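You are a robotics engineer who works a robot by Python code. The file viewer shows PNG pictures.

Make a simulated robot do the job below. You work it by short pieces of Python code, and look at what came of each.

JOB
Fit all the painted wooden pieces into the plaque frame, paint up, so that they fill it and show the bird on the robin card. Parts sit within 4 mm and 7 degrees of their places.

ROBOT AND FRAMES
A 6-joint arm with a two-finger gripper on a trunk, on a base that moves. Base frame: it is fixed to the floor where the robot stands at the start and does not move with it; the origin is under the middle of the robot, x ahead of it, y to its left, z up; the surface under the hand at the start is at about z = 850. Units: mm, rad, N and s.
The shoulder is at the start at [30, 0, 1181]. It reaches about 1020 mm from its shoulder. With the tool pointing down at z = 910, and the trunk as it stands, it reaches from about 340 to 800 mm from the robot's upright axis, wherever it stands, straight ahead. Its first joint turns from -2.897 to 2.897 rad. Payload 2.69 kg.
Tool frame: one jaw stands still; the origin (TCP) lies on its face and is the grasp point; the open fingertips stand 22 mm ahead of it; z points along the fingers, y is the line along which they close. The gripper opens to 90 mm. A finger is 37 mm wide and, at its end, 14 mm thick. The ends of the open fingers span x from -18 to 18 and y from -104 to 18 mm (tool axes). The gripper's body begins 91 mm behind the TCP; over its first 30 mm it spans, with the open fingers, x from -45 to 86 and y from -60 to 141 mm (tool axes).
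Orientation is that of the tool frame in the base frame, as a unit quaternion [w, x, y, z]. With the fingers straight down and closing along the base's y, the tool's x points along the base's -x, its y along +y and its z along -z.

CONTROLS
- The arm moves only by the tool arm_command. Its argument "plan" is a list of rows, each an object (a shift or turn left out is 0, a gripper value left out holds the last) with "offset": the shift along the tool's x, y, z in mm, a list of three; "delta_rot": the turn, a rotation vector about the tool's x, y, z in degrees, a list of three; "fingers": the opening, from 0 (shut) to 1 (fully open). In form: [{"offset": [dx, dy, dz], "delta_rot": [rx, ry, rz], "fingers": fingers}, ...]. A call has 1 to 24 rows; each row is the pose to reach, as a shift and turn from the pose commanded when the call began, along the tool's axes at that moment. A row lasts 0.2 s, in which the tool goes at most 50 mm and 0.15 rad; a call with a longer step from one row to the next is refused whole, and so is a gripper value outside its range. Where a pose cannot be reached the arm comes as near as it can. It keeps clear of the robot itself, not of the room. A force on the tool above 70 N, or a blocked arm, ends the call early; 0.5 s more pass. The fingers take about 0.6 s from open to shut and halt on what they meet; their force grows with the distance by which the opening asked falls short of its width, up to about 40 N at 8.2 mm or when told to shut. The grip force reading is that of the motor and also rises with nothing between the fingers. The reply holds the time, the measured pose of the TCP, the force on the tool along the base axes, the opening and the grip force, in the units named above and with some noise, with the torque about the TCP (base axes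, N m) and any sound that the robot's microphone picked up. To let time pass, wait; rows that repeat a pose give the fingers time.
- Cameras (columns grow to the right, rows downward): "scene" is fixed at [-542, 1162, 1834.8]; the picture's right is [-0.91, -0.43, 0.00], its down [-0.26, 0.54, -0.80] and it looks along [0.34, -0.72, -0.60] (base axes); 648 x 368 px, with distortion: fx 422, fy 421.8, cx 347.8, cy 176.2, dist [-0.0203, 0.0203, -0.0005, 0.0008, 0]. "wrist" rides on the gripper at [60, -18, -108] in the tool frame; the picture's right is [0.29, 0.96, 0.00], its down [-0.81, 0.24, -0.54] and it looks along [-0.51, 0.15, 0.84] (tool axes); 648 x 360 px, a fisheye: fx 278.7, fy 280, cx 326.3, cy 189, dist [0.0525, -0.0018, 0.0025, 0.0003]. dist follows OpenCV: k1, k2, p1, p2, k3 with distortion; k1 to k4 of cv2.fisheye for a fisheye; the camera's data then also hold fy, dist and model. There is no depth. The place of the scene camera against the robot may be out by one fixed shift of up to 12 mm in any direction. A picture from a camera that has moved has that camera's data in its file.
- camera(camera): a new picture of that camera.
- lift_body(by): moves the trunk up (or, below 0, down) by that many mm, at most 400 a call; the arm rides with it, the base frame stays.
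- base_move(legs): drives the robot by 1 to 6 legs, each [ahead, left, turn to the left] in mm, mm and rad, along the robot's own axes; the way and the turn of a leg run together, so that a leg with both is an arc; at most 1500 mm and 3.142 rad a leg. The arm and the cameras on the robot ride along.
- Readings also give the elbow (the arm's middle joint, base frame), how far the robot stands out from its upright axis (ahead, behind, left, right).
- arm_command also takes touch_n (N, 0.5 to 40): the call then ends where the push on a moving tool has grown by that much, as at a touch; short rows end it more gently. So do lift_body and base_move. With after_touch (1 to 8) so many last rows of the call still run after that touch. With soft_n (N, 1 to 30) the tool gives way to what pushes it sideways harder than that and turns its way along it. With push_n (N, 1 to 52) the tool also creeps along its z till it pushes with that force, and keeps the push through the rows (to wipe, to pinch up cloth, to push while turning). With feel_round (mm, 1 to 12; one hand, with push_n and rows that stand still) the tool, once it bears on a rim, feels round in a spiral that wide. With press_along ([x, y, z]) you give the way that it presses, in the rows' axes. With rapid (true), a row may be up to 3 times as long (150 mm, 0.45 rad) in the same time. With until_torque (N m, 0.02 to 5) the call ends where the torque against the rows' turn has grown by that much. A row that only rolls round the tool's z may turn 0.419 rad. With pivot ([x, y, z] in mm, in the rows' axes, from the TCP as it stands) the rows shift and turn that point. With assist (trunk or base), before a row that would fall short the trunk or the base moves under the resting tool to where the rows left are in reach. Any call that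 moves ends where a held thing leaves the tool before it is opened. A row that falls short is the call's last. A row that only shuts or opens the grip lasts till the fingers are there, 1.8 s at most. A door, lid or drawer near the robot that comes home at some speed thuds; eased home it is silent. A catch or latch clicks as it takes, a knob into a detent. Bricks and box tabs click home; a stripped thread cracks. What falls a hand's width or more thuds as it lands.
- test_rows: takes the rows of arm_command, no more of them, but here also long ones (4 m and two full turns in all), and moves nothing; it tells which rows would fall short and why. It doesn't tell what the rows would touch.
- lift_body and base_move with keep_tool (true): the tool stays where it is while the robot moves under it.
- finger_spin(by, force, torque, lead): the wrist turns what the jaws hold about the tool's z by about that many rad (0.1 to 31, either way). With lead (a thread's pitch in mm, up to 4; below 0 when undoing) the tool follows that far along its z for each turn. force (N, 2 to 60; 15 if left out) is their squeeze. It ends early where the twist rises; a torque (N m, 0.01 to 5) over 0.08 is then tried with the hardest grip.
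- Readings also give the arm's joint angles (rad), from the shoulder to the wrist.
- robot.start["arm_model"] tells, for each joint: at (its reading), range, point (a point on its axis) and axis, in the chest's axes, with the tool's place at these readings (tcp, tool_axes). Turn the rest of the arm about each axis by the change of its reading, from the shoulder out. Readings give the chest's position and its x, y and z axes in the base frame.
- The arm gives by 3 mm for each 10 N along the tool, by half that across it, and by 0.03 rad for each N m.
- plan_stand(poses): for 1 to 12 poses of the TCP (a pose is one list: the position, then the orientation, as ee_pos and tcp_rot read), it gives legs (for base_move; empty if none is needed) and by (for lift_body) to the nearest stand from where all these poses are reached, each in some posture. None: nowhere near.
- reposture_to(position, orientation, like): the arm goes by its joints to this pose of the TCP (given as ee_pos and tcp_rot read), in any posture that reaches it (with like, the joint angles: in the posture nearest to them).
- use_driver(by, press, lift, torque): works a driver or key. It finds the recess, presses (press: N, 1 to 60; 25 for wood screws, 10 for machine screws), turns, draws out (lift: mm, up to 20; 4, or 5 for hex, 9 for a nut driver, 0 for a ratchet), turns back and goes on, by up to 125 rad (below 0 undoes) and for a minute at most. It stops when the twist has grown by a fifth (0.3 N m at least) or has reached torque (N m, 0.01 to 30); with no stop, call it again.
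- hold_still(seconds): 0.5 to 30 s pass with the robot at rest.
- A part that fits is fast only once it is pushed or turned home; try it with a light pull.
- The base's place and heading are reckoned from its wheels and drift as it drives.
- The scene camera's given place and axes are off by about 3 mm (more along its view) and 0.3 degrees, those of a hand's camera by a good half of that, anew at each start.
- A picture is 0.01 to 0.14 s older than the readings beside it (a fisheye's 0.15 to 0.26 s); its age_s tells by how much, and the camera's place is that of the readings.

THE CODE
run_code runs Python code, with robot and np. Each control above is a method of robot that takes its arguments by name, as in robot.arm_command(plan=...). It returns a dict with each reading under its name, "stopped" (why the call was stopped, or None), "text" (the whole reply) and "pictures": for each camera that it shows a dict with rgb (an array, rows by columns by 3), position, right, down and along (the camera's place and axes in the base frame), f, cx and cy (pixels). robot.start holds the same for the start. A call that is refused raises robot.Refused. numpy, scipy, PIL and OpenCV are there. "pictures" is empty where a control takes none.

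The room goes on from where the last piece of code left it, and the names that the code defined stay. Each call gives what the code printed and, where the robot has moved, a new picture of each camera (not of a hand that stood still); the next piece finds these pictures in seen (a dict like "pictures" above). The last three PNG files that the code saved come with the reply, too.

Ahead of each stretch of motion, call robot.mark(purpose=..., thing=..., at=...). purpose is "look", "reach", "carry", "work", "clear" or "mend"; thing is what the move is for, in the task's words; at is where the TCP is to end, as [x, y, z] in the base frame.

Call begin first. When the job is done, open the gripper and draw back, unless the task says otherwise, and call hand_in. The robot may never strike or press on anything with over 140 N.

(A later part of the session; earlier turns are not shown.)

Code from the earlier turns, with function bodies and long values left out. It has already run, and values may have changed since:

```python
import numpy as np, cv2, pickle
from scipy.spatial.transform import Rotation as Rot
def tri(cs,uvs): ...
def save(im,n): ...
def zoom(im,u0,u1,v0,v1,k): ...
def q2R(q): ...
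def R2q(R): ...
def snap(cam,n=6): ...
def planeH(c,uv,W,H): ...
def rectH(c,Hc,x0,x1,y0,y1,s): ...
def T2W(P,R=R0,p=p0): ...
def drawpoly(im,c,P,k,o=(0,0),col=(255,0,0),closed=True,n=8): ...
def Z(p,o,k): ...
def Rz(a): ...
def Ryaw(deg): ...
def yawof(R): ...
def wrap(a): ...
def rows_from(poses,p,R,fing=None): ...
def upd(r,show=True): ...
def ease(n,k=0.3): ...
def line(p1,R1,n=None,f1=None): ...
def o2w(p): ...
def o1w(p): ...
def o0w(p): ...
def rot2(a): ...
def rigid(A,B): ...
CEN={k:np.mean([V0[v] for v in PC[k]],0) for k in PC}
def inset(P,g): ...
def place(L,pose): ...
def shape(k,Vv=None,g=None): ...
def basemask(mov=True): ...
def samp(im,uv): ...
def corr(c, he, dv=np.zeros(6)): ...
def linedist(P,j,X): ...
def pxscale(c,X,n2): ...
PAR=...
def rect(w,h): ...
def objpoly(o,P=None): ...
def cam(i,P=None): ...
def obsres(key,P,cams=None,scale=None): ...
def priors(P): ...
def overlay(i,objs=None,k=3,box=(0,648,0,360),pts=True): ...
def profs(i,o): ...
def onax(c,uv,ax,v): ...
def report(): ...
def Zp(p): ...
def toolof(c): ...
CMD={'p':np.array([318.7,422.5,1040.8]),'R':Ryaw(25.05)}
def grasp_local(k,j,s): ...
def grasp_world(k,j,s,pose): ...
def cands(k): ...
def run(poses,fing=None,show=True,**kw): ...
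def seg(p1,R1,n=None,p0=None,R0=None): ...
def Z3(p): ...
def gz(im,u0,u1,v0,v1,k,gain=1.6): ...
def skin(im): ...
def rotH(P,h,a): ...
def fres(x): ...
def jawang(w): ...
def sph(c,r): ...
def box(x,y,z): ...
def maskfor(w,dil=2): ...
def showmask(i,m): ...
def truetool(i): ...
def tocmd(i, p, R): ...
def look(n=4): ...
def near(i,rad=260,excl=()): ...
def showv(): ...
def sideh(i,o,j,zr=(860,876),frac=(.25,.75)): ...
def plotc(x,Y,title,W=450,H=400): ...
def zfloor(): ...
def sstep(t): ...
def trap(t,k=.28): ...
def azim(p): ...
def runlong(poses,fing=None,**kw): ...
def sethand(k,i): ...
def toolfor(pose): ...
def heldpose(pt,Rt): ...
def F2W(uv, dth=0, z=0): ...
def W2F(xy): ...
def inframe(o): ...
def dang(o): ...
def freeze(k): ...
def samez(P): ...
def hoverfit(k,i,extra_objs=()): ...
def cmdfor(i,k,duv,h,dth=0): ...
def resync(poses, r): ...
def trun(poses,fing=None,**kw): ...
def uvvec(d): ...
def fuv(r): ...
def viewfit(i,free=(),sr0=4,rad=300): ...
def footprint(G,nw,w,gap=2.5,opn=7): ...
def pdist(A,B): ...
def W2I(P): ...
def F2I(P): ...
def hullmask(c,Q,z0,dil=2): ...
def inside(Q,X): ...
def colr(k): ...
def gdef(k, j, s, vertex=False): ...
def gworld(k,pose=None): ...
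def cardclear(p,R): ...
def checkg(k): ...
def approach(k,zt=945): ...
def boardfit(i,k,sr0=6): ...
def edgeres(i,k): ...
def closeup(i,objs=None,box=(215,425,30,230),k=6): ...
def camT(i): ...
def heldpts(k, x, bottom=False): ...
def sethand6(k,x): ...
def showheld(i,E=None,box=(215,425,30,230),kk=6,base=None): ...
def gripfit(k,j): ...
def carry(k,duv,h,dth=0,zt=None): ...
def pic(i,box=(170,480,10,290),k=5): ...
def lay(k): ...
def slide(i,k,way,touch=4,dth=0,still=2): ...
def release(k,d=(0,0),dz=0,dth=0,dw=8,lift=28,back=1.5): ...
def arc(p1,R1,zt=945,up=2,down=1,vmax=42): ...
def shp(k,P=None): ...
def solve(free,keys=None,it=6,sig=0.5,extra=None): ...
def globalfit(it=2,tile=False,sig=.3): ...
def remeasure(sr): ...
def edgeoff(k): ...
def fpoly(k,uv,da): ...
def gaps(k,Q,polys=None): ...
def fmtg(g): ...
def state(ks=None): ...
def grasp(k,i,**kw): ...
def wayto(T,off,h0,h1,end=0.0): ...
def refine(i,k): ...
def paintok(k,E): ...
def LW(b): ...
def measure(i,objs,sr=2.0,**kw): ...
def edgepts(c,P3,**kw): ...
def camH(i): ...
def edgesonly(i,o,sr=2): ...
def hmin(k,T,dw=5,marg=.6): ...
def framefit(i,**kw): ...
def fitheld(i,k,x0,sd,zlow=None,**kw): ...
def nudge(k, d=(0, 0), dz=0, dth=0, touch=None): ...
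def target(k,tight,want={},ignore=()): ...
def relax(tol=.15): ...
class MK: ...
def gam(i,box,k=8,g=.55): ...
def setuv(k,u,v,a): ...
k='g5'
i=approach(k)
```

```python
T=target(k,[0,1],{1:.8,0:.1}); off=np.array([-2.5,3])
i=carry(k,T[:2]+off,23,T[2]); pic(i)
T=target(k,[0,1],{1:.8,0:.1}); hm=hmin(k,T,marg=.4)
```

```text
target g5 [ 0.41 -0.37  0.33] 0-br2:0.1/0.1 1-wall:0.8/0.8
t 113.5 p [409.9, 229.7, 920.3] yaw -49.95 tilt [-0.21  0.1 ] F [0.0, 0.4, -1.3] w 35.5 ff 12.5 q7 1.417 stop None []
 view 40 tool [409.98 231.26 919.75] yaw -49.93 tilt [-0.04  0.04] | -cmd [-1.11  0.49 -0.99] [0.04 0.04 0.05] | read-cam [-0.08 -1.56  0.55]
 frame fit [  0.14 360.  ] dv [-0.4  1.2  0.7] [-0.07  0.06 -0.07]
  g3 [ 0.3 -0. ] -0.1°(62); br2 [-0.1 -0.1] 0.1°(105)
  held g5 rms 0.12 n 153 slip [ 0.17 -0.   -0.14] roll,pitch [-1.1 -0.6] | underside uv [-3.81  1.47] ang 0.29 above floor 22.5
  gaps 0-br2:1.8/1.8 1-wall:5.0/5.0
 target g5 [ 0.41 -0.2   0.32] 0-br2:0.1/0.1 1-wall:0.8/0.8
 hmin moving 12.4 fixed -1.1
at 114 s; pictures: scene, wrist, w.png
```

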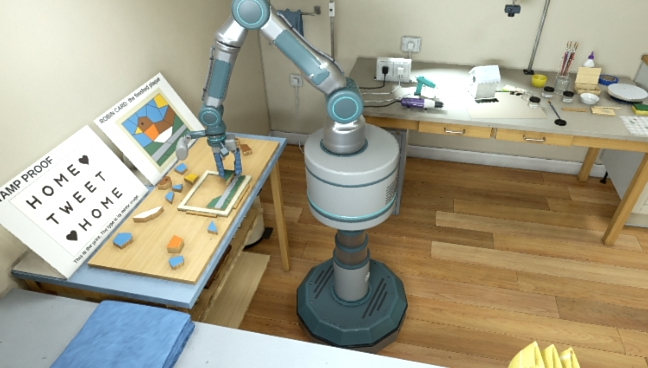

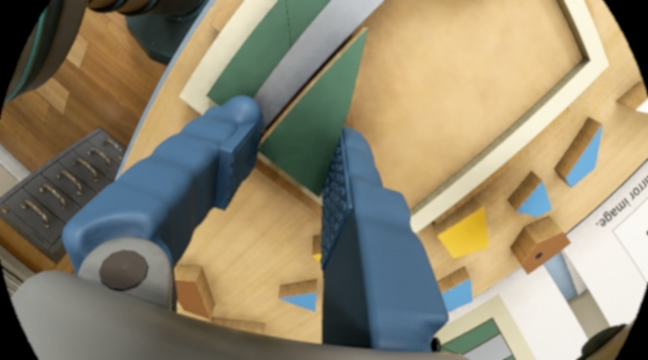

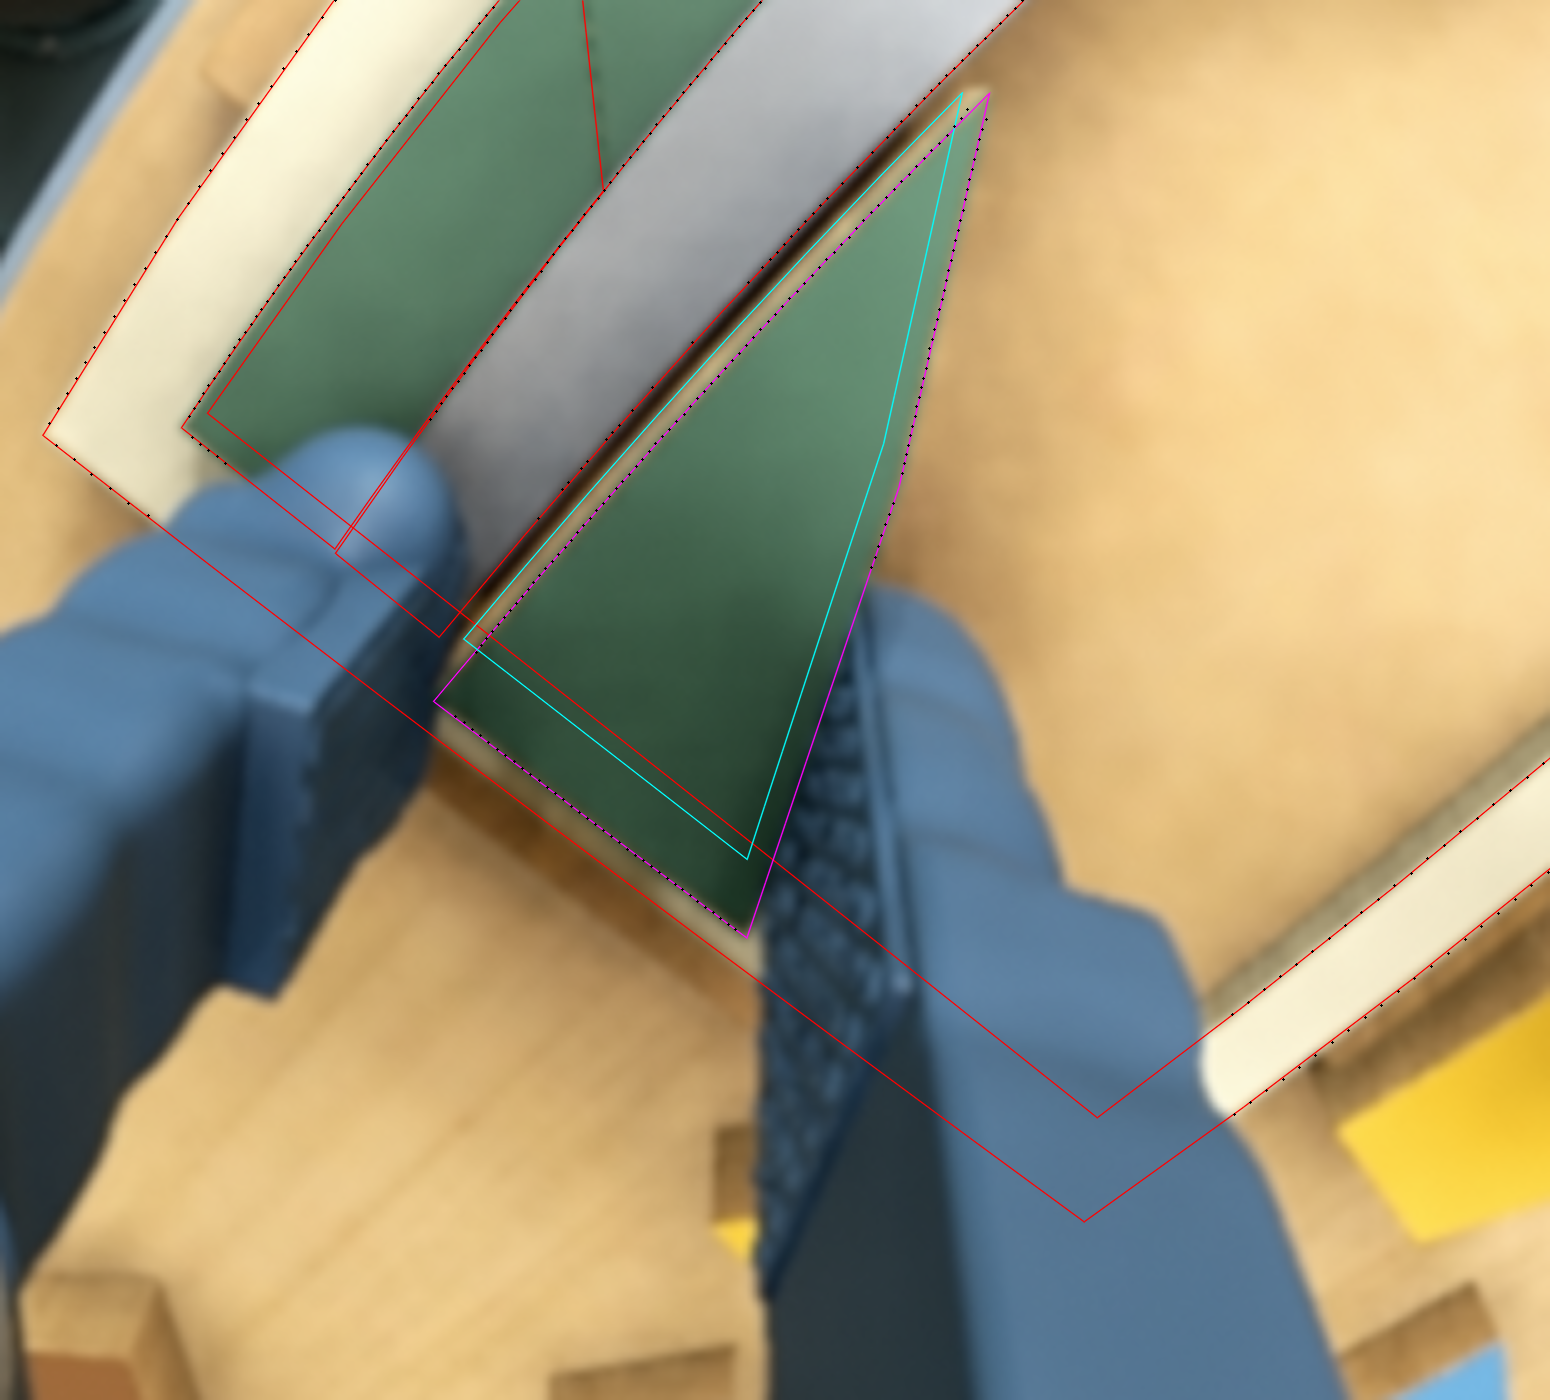

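```python
T=target(k,[0,1],{1:1.0,0:.1})
i=slide(i,k,wayto(T,[-3.2,2.0],22.5,hm,0),still=1); pic(i)
```

```text
target g5 [ 0.21 -0.2   0.32] 0-br2:0.1/0.1 1-wall:1.0/1.0
t 115.7 p [411.2, 224.5, 911.4] yaw -49.95 tilt [-0.1   0.05] F [-0.3, 0.1, -0.5] w 35.5 ff 12.4 q7 1.408 stop None []
  F uvz [-0.17 -0.27 -0.5 ] T [0.0, 0.0, -0.01]
 view 41 tool [409.82 226.28 911.36] yaw -49.86 tilt [-0.03  0.02] | -cmd [-0.6  -0.19  0.33] [-0.01  0.13  0.08] | read-cam [ 1.38 -1.78  0.04]
 frame fit [  0.14 341.  ] dv [ 1.1  1.9 -0.8] [-0.08  0.12 -0.11]
  g3 [ 0.5 -0. ] -0.1°(62); br2 [-0.2 -0.1] 0.1°(95)
  held g5 rms 0.11 n 153 slip [-0.13  0.01  0.09] roll,pitch [-1.3 -0.9] | underside uv [0.68 1.5 ] ang 0.27 above floor 12.5
  gaps 0-br2:1.8/1.7 1-wall:0.5/0.5
at 116 s; pictures: scene, wrist, w.png
```

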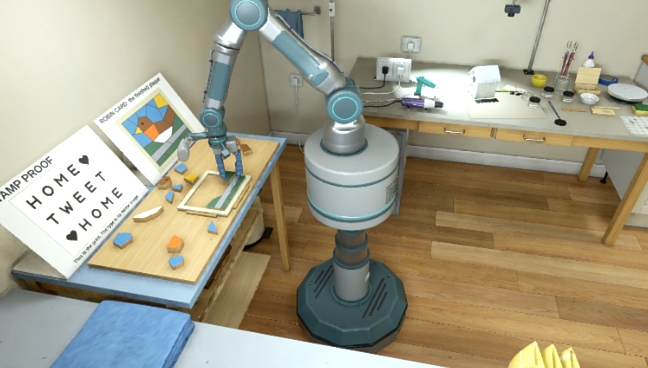

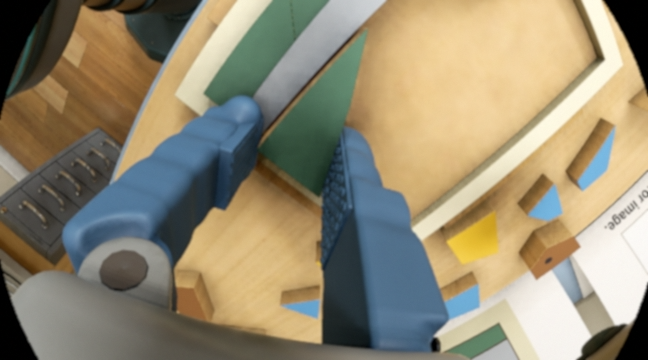

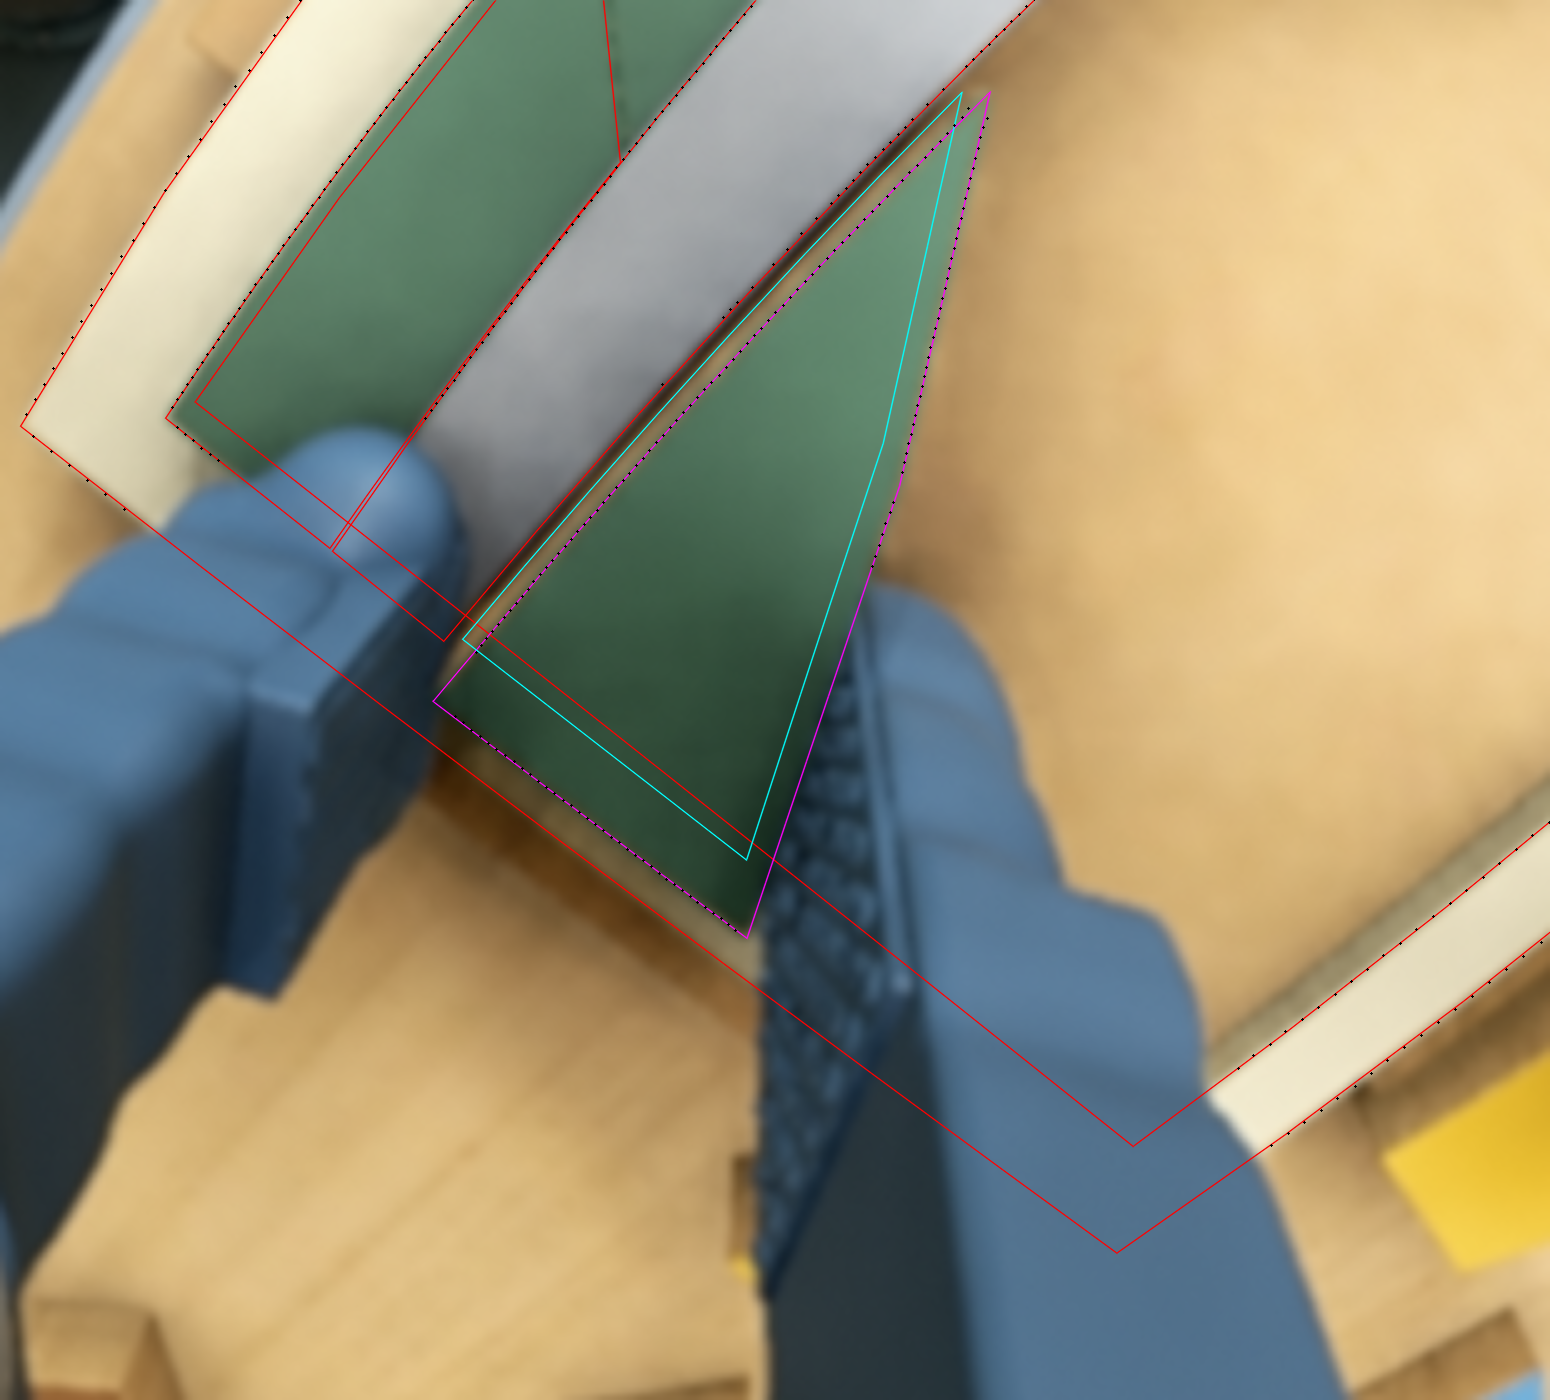

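```python
i=nudge(k,(-.5,-2.2)); pic(i)
```

```text
t 116.4 p [408.5, 224.5, 911.2] yaw -49.95 tilt [-0.1   0.05] F [0.9, -0.6, -0.4] w 35.5 ff 12.3 q7 1.41 stop None []
  F uvz [ 0.8   0.73 -0.4 ] T [0.02, -0.02, 0.0]
 view 42 tool [407.71 224.69 911.81] yaw -49.96 tilt [-0.06  0.06] | -cmd [-0.46 -1.74  0.77] [ 0.03  0.16 -0.02] | read-cam [ 0.79 -0.19 -0.61]
 frame fit [  0.14 322.  ] dv [ 1.1  2.2 -1. ] [-0.09  0.06 -0.03]
  g3 [ 0.5 -0.1] -0.1°(62); br2 [-0.2 -0.3] 0.0°(74)
  held g5 rms 0.22 n 155 slip [ 0.23  0.07 -0.19] roll,pitch [-1.2 -0.7] | underside uv [ 1.48 -0.5 ] ang 0.29 above floor 12.8
  gaps 0-br2:-0.0/0.1 1-wall:-0.3/-0.3
at 116 s; pictures: scene, wrist, w.png
```

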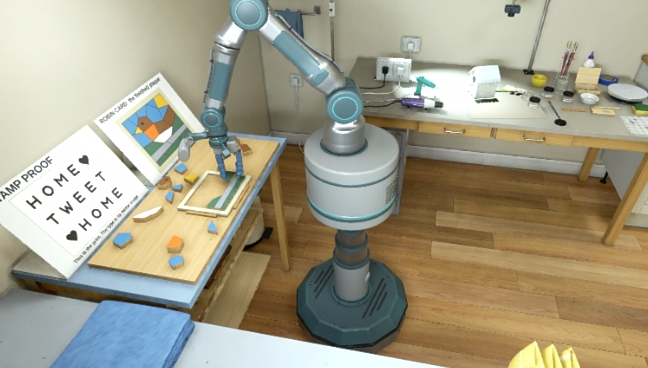

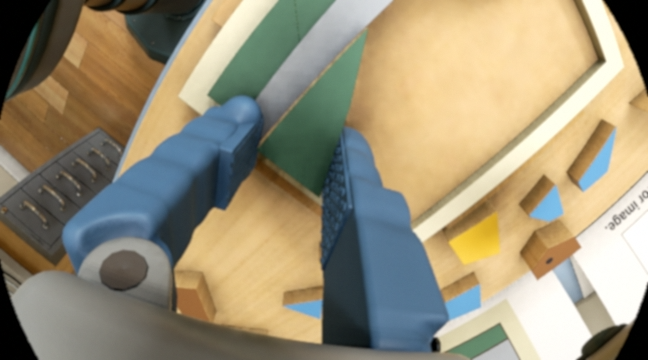

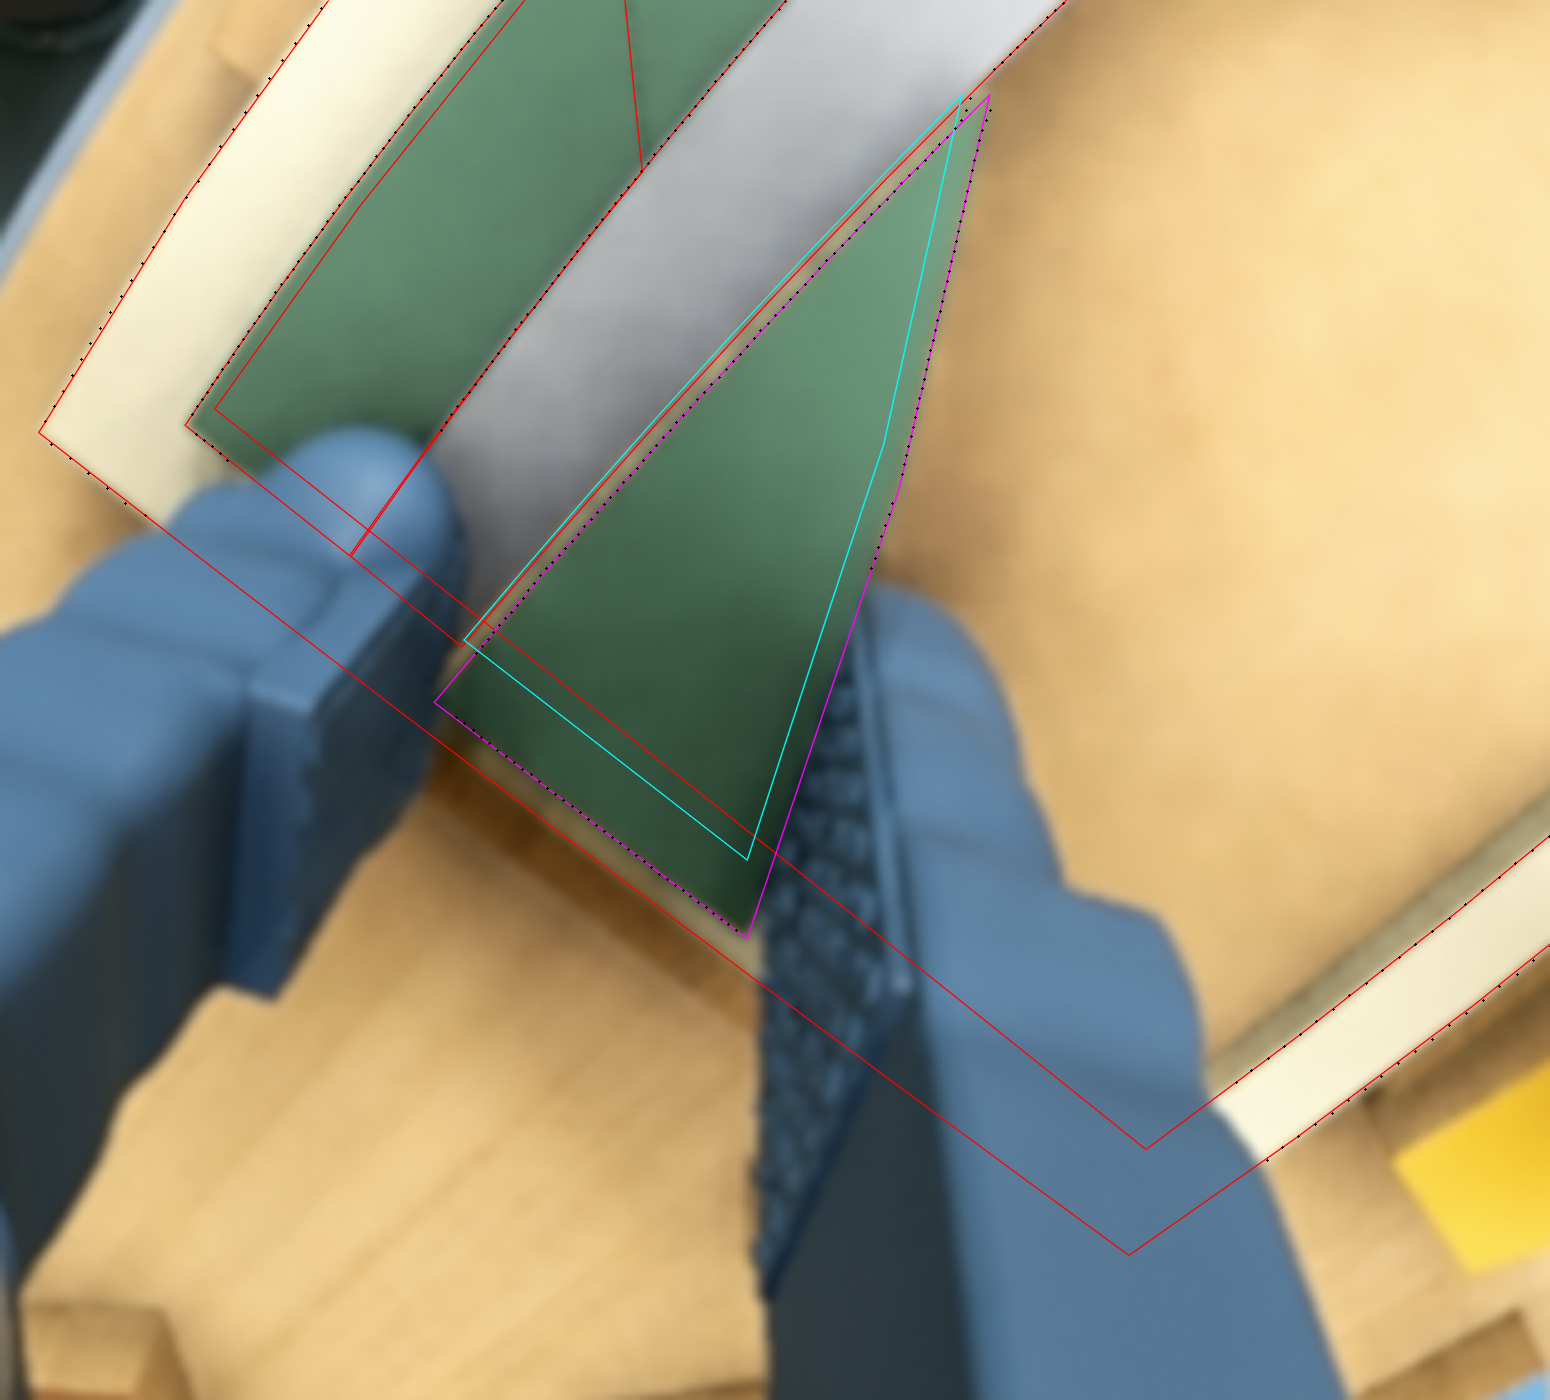

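```python
i=nudge(k,(-1.4,0)); pic(i)
```

```text
t 117.1 p [407.6, 224.5, 911.6] yaw -49.95 tilt [-0.1   0.05] F [1.9, 0.0, -0.1] w 35.5 ff 12.4 q7 1.417 stop None []
  F uvz [ 0.47  1.84 -0.1 ] T [0.01, -0.06, -0.06]
 view 43 tool [408.97 228.02 911.6 ] yaw -49.94 tilt [0.12 0.02] | -cmd [1.14 0.23 0.56] [-0.01 -0.02  0.  ] | read-cam [-1.37 -3.52  0.  ]
 frame fit [  0.13 325.  ] dv [-0.3 -0.5 -0.2] [-0.04  0.17 -0.08]
  g3 [ 0.5 -0.3] -0.2°(62); br2 [-0.2 -0.5] -0.1°(74)
  held g5 rms 0.21 n 155 slip [-0.02  0.    0.05] roll,pitch [-1.  -0.6] | underside uv [ 0.7  -0.71] ang 0.26 above floor 13.3
  gaps 0-br2:0.0/0.1 1-wall:0.5/0.5
at 117 s; pictures: scene, wrist, w.png
```

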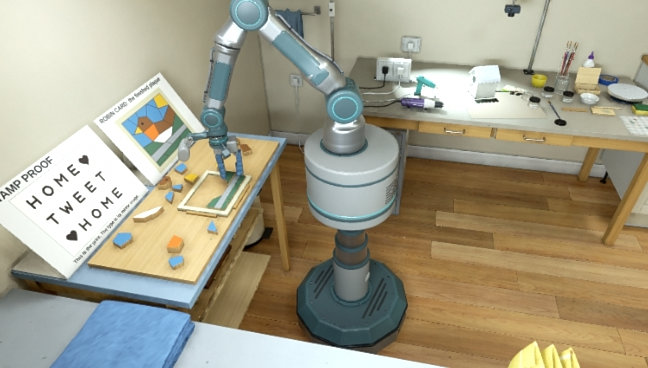

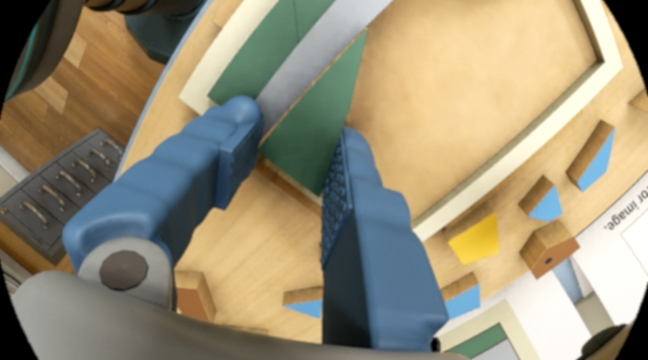

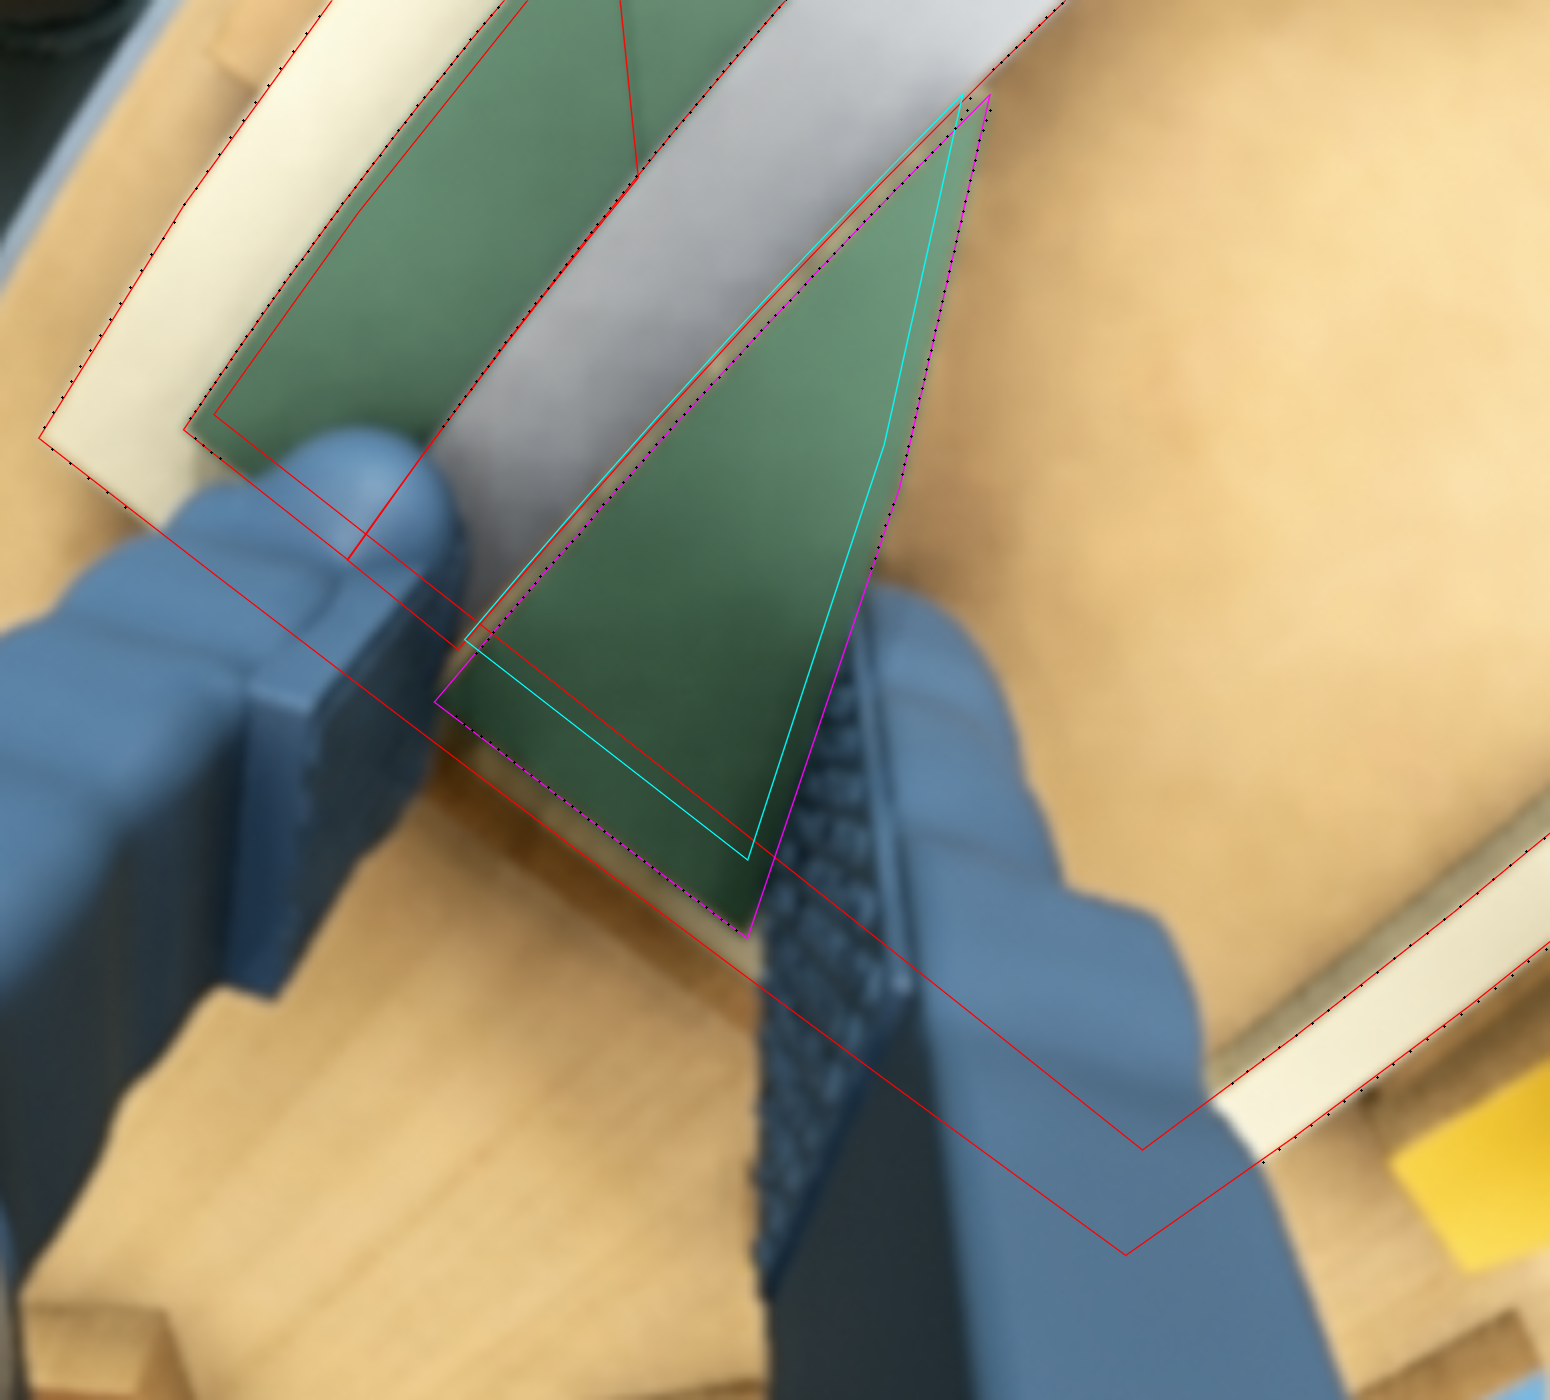

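```python
i=release(k,(-.6,0.4),dw=5.5,lift=22); pic(i); relax(); state()
```

```text
t 117.6 p [408.0, 227.0, 910.9] yaw -49.95 tilt [-0.1   0.05] F [2.3, -0.5, -0.3] w 35.5 ff 12.4 q7 1.419 stop None []
  F uvz [ 1.05  2.11 -0.3 ]
t 119.4 p [409.4, 227.7, 932.9] yaw -49.90 tilt [ 0.1  -0.05] F [0.0, -0.2, -0.4] w 40.4 ff 0.0 q7 1.421 stop None []
 view 44 tool [409.7  229.68 932.28] yaw -49.91 tilt [ 0.18 -0.02] | -cmd [ 0.48  0.25 -0.76] [-0.05 -0.08  0.03] | read-cam [-0.3  -1.98  0.62]
 frame fit [  0.17 484.  ] dv [-1.4  0.  -0.2] [ 0.17 -0.27 -0.11]
  g3 [ 0.5 -0. ] -0.2°(55); br2 [-0.5 -0.3] -0.1°(149); g5 [0.8 0.8] -0.1°(95)
 frame fit [  0.15 484.  ] dv [-0.8  0.3  0.1] [ 0.09 -0.09 -0.11]
  g3 [0.6 0.1] -0.3°(55); br2 [-0.6 -0.1] -0.2°(149); g5 [0.9 1.1] -0.2°(95)
   g1 [ 0.8 -0.1] -0.1° 0-wall:-0.1/-0.1 1-g2:0.9/0.9 2-br1:0.1/0.0 3-wall:0.8/0.8
   g3 [0.6 0.1] -0.3° 0-wall:0.1/-0.1 1-wall:0.1/-0.0 2-br2:0.2/-0.0 3-g2:1.0/0.8
   g2 [ 0.5 -0.1] -0.0° 0-wall:-0.2/0.0 1-g3:0.8/1.0 2-br1:-0.1/-0.2 2-br2:0.5/0.5 3-g1:0.9/0.9
   br1 [ 0.1 -0.4] -0.2° 0-g1:0.0/0.1 0-g2:-0.2/-0.1 1-br2:-0.2/-0.0 2-g4:0.0/-0.0 3-wall:0.1/-0.1
   br2 [-0.6 -0.1] -0.2° 0-g2:0.5/0.5 0-g3:-0.0/0.2 1-wall:1.4/1.1 2-g5:1.4/1.6 3-br1:-0.0/-0.2
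   g4 [ 0.4 -0.4] -0.2° 0-br1:-0.0/0.0 3-wall:0.7/0.5
   g5 [0.9 1.1] -0.2° 0-br2:1.6/1.4 1-wall:0.4/0.1
at 119 s; pictures: scene, wrist, w.png
```

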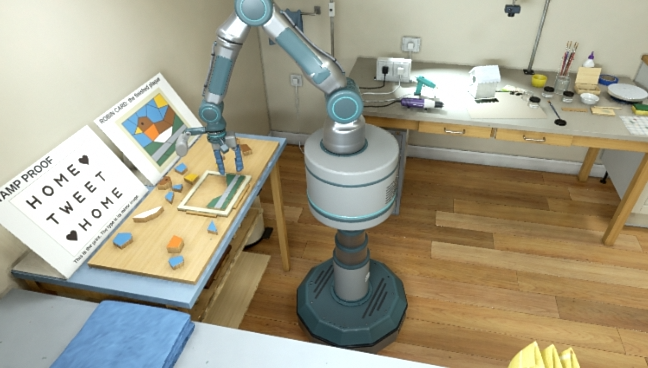

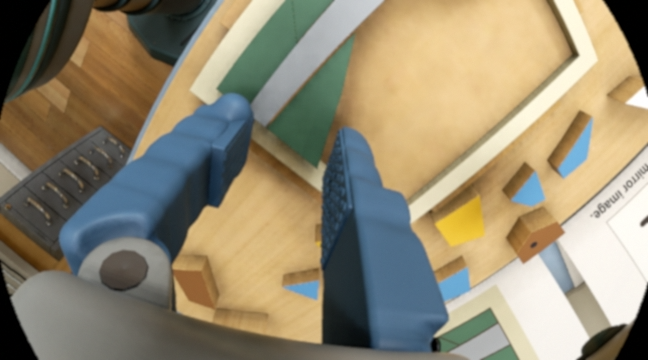

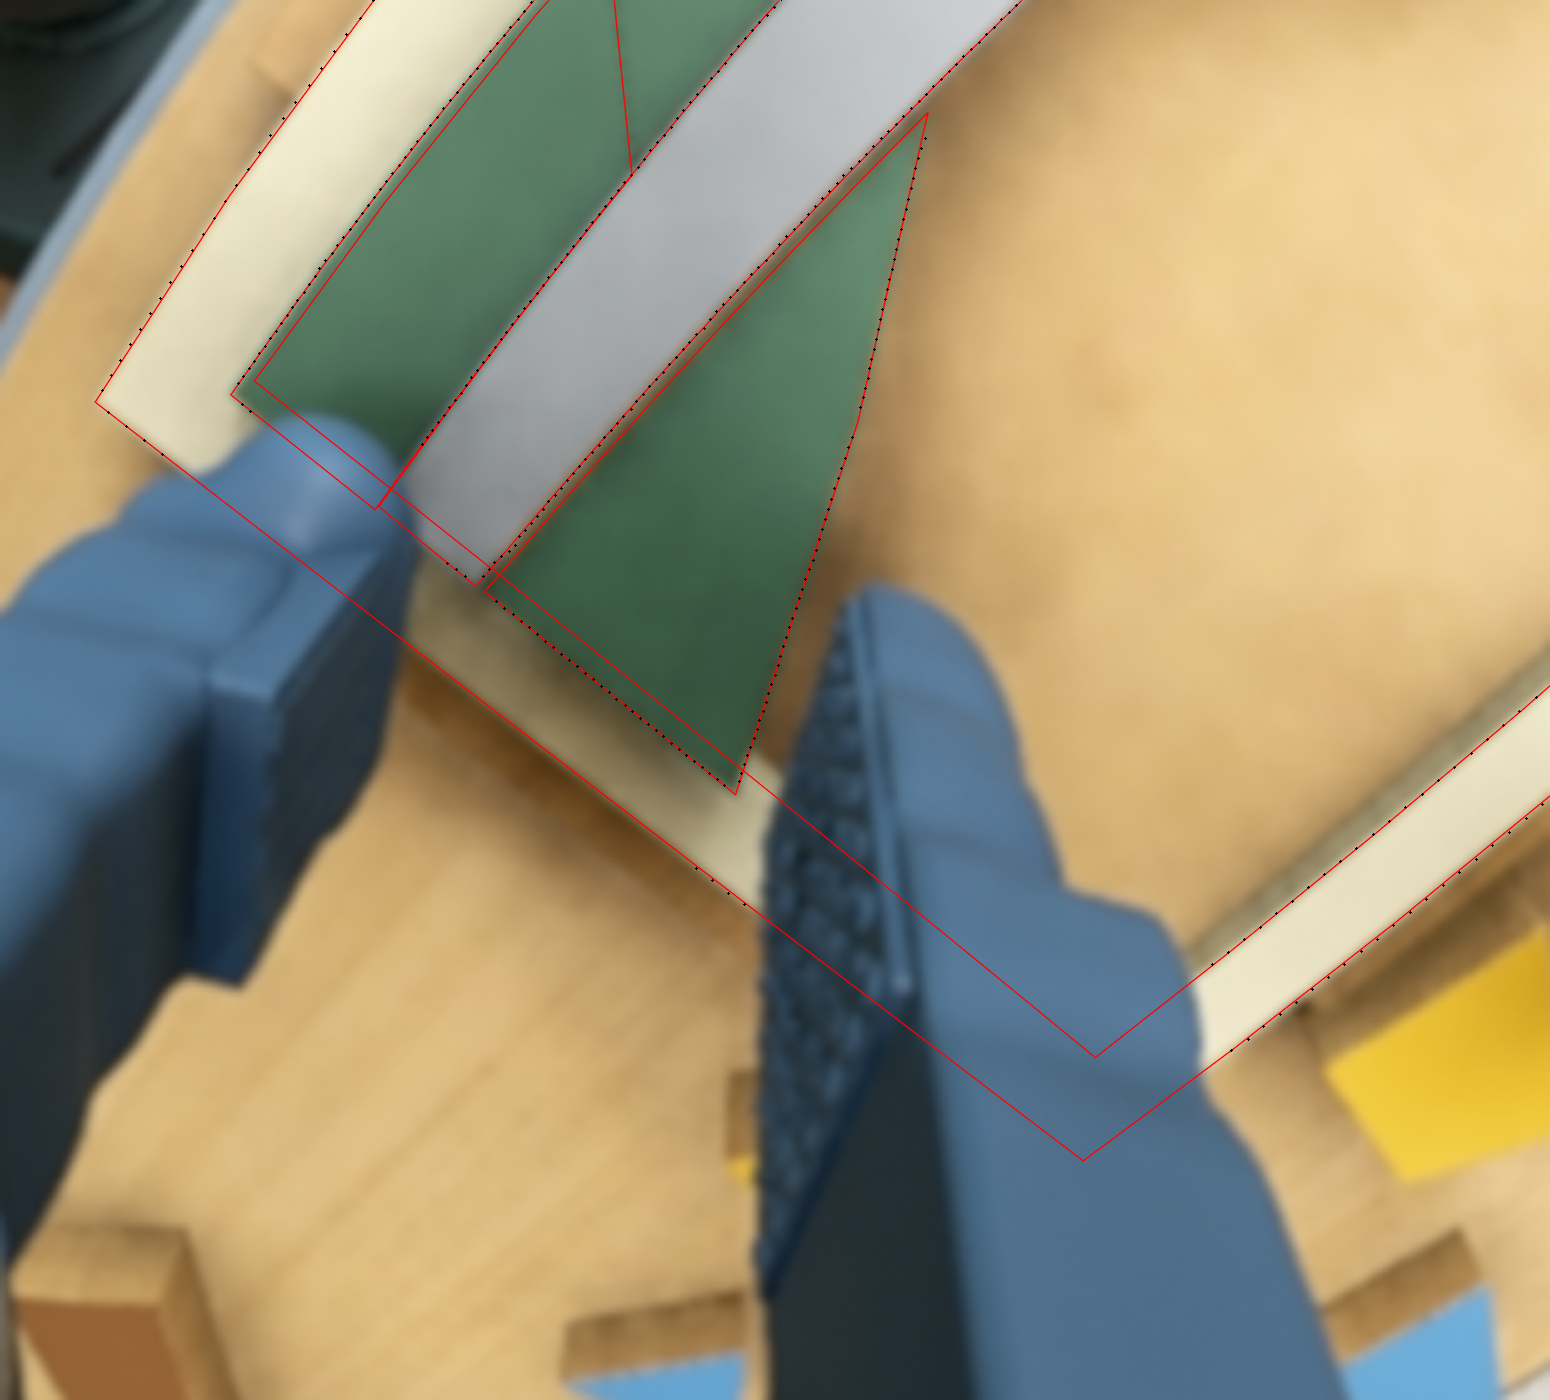

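```python
setuv('br1',.4,-.45,-.1); setuv('br2',-.1,-.25,0); setuv('g3',.3,0,-.1)
for k in ['s1','s2','s3','s4','s6','sun','s7','tail','s5','beak','belly','head','wing','breast']: checkg(k)
for k in ['s1','s2','s3','s4','sun']: cands(k)
print(robot.start['arm_model']['joints'][-1] if 'joints' in robot.start['arm_model'] else robot.start['arm_model'])
```

```text
s1 w 41.5 pick r 643 yaw 98 q7 -75 place r 529 yaw -157 q7 -161 fixed sun 22.7 moving head 50.7 card -0
s2 w 37.8 pick r 685 yaw 65 q7 1 place r 579 yaw -145 q7 -174 fixed breast 58.9 moving breast 0.4 card 221
s3 w 31.6 pick r 638 yaw -137 q7 169 place r 566 yaw 137 q7 -98 fixed head 10.3 moving s4 -3.4 card 68
s4 w 26.2 pick r 649 yaw 124 q7 -87 place r 572 yaw -76 q7 111 fixed s3 17.3 moving head 37.8 card 36
s6 w 29.8 pick r 534 yaw 73 q7 -59 place r 555 yaw -76 q7 106 fixed beak 20.7 moving wing 48.3 card 103
sun w 41.0 pick r 604 yaw -7 q7 36 place r 510 yaw 90 q7 -63 fixed s3 8.9 moving fo -10.5 card 104
s7 w 26.2 pick r 530 yaw 144 q7 -85 place r 499 yaw 124 q7 -94 fixed fo 39.1 moving breast 50.3 card 261
tail w 31.6 pick r 475 yaw -37 q7 42 place r 499 yaw -55 q7 86 fixed wing 49.0 moving wing 56.6 card 174
s5 w 58.1 pick r 787 yaw -155 q7 -156 place r 513 yaw 86 q7 -51 fixed belly 46.8 moving belly 129.4 card 38
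beak w 28.3 pick r 513 yaw 70 q7 -49 place r 554 yaw -164 q7 -154 fixed fo 0.9 moving s6 3.4 card 128
belly w 26.8 pick r 720 yaw 65 q7 -20 place r 469 yaw 104 q7 -64 fixed s5 57.6 moving s4 62.2 card 23
head w 36.7 pick r 668 yaw 103 q7 -73 place r 568 yaw -75 q7 114 fixed s3 1.5 moving s3 59.8 card -6
wing w 34.1 pick r 569 yaw -136 q7 137 place r 511 yaw -93 q7 128 fixed tail 60.2 moving tail 18.4 card 120
breast w 36.1 pick r 674 yaw -72 q7 130 place r 536 yaw -76 q7 115 fixed s2 45.7 moving s2 15.9 card 151
s1 0 D0 D1 len 43 cen s 17 [('E1', 33, (35.1)), ('F0', -6, (44.7))] pick yaw -9 place yaw 97 az 22
s1 1 D1 E1 len 37 cen s 26 [('D0', 12, (41.5)), ('F0', 57, (34.6))] pick yaw 98 place yaw -157 az 22
s1 2 E1 F0 len 40 cen s 12 [('D0', 23, (41.9)), ('D1', -19, (31.5))] pick yaw 157 place yaw -97 az 22
s1 3 F0 D0 len 45 cen s 28 [('D1', 51, (42.9)), ('E1', 15, (37.3))] pick yaw -91 place yaw 14 az 22
s2 0 F0 F1 len 10 cen s 8 [('F2', 32, (21.0)), ('T1', 10, (44.8)), ('T0', -14, (35.0))] pick yaw -67 place yaw 82 az 65
s2 1 F1 F2 len 30 cen s 14 [('F0', -7, (6.9)), ('T1', 31, (32.1)), ('T0', 7, (41.8))] pick yaw -24 place yaw 126 az 65
s2 2 F2 T1 len 32 cen s 17 [('F0', 6, (37.8)), ('F1', -1, (30.4)), ('T0', 41, (24.5))] pick yaw 65 place yaw -145 az 65
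s2 3 T1 T0 len 26 cen s 11 [('F0', 26, (37.6)), ('F1', 17, (41.4)), ('F2', -11, (30.1))] pick yaw 135 place yaw -75 az 65
s2 4 T0 F0 len 38 cen s 20 [('F1', 41, (9.3)), ('F2', 30, (37.4)), ('T1', 0, (26.1))] pick yaw -136 place yaw 14 az 65
s3 0 F2 F3 len 28 cen s 17 [('T2', 40, (10.4)), ('T1', 7, (31.6))] pick yaw -137 place yaw 137 az 32
s3 1 F3 T2 len 16 cen s -0 [('F2', -21, (17.7)), ('T1', 5, (37.2))] pick yaw -98 place yaw 177 az 32
s3 2 T2 T1 len 39 cen s 20 [('F2', 28, (30.5)), ('F3', 5, (15.4))] pick yaw 9 place yaw -76 az 32
s3 3 T1 F2 len 32 cen s 17 [('F3', 26, (26.9)), ('T2', 13, (36.6))] pick yaw 119 place yaw 34 az 32
s4 0 F3 F4 len 29 cen s 21 [('T3', 47, (35.9)), ('T2', -3, (15.0))] pick yaw -79 place yaw 81 az 36
s4 1 F4 T3 len 40 cen s 9 [('F3', -13, (25.9)), ('T2', 0, (34.9))] pick yaw -15 place yaw 145 az 36
s4 2 T3 T2 len 53 cen s 32 [('F3', 57, (14.9)), ('F4', 30, (26.2))] pick yaw 124 place yaw -76 az 36
s4 3 T2 F3 len 15 cen s 5 [('F4', 20, (28.4)), ('T3', -12, (52.0))] pick yaw -159 place yaw 1 az 36
sun 0 F5 E4 len 48 cen s 24 [('T5', 38, (41.0)), ('T4', 4, (32.5))] pick yaw -7 place yaw 90 az 28
sun 1 E4 T5 len 42 cen s 23 [('F5', 12, (46.8)), ('T4', 42, (35.4))] pick yaw 97 place yaw -166 az 28
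sun 2 T5 T4 len 35 cen s 20 [('F5', 47, (30.7)), ('E4', 0, (42.2))] pick yaw -173 place yaw -76 az 28
sun 3 T4 F5 len 33 cen s 13 [('E4', 27, (47.9)), ('T5', -12, (33.2))] pick yaw -103 place yaw -6 az 28
{'at': [0.00157, 0.10908, 0.0, 2.05006, -0.00017, 0.9814, -0.0014], 'range': [[-2.86234, 2.86234], [-1.46608, 2.05949], [0.0, 0.0], [0.03491, 2.56563], [-2.86234, 2.86234], [-2.00713, 2.00713], [-3.00197, 3.00197]], 'point': [[27.9, 0.0, -172.4], [27.5, 0.0, 0.7], [40.5, 0.0, 121.7], [110.1, -0.1, 399.8], [231.8, -0.3, 366.5], [443.9, -0.6, 225.6], [444.1, -0.6, 155.6]], 'axis': [[0.0021, 0.0, -1.0], [0.0015, 1.0, 0.0], [0.0, 0.0, 0.0], [0.0015, 1.0, 0.0], [0.833, -0.0013, -0.5532], [0.0014, 1.0, -0.0001], [0.0032, -0.0001, -1.0]], 'slides': [False, False, False, False, False, False, False], 'tcp': [444.7, -0.6, -12.4], 'tool_axes': [[-1.0, 0.0, -0.0032], [0.0, 1.0, -0.0001], [0.0032, -0.0001, -1.0]]}
at 119 s; pictures: none, as the robot has not moved
```

```python
k='s1'
i=approach(k); refine(i,k); save(overlay(i),'w.png')
```

```text
t 124.3 p [587.1, 248.1, 916.8] yaw 97.54 tilt [-0.15 -0.17] F [-0.2, 0.1, -0.3] w 51.5 ff 0.0 q7 -1.278 stop None []
 view 45 tool [589.04 247.93 916.75] yaw 97.54 tilt [-0.03 -0.28] | -cmd [ 1.16 -2.87  0.18] [-0.28  0.03 -0.06] | read-cam [-1.94  0.17  0.05]
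 fit [   0.3 3189. ] s1 pts 105 edge res mm {0: -0.04, 1: 0.01, 2: -0.06, 3: 0.03} moved [ 0.15 -0.17 -0.08] dv [-0.5  0.3  1.5]
 in tool [[-10.5, -45.3, 37.3], [-22.7, -3.7, 37.4], [13.9, -4.0, 37.6], [34.1, -38.7, 37.6]]
 global [   0.22 7101.  ] fd [189.88 151.95 220.53 182.88] s1 {0: -0.0, 1: -0.02, 2: -0.02, 3: 0.01} top 15.8 edge off [[0.0, -0.2], [-0.2, -0.1], [-0.2, 0.0], [-0.0, -0.2]]
at 124 s; pictures: scene, wrist, w.png
```

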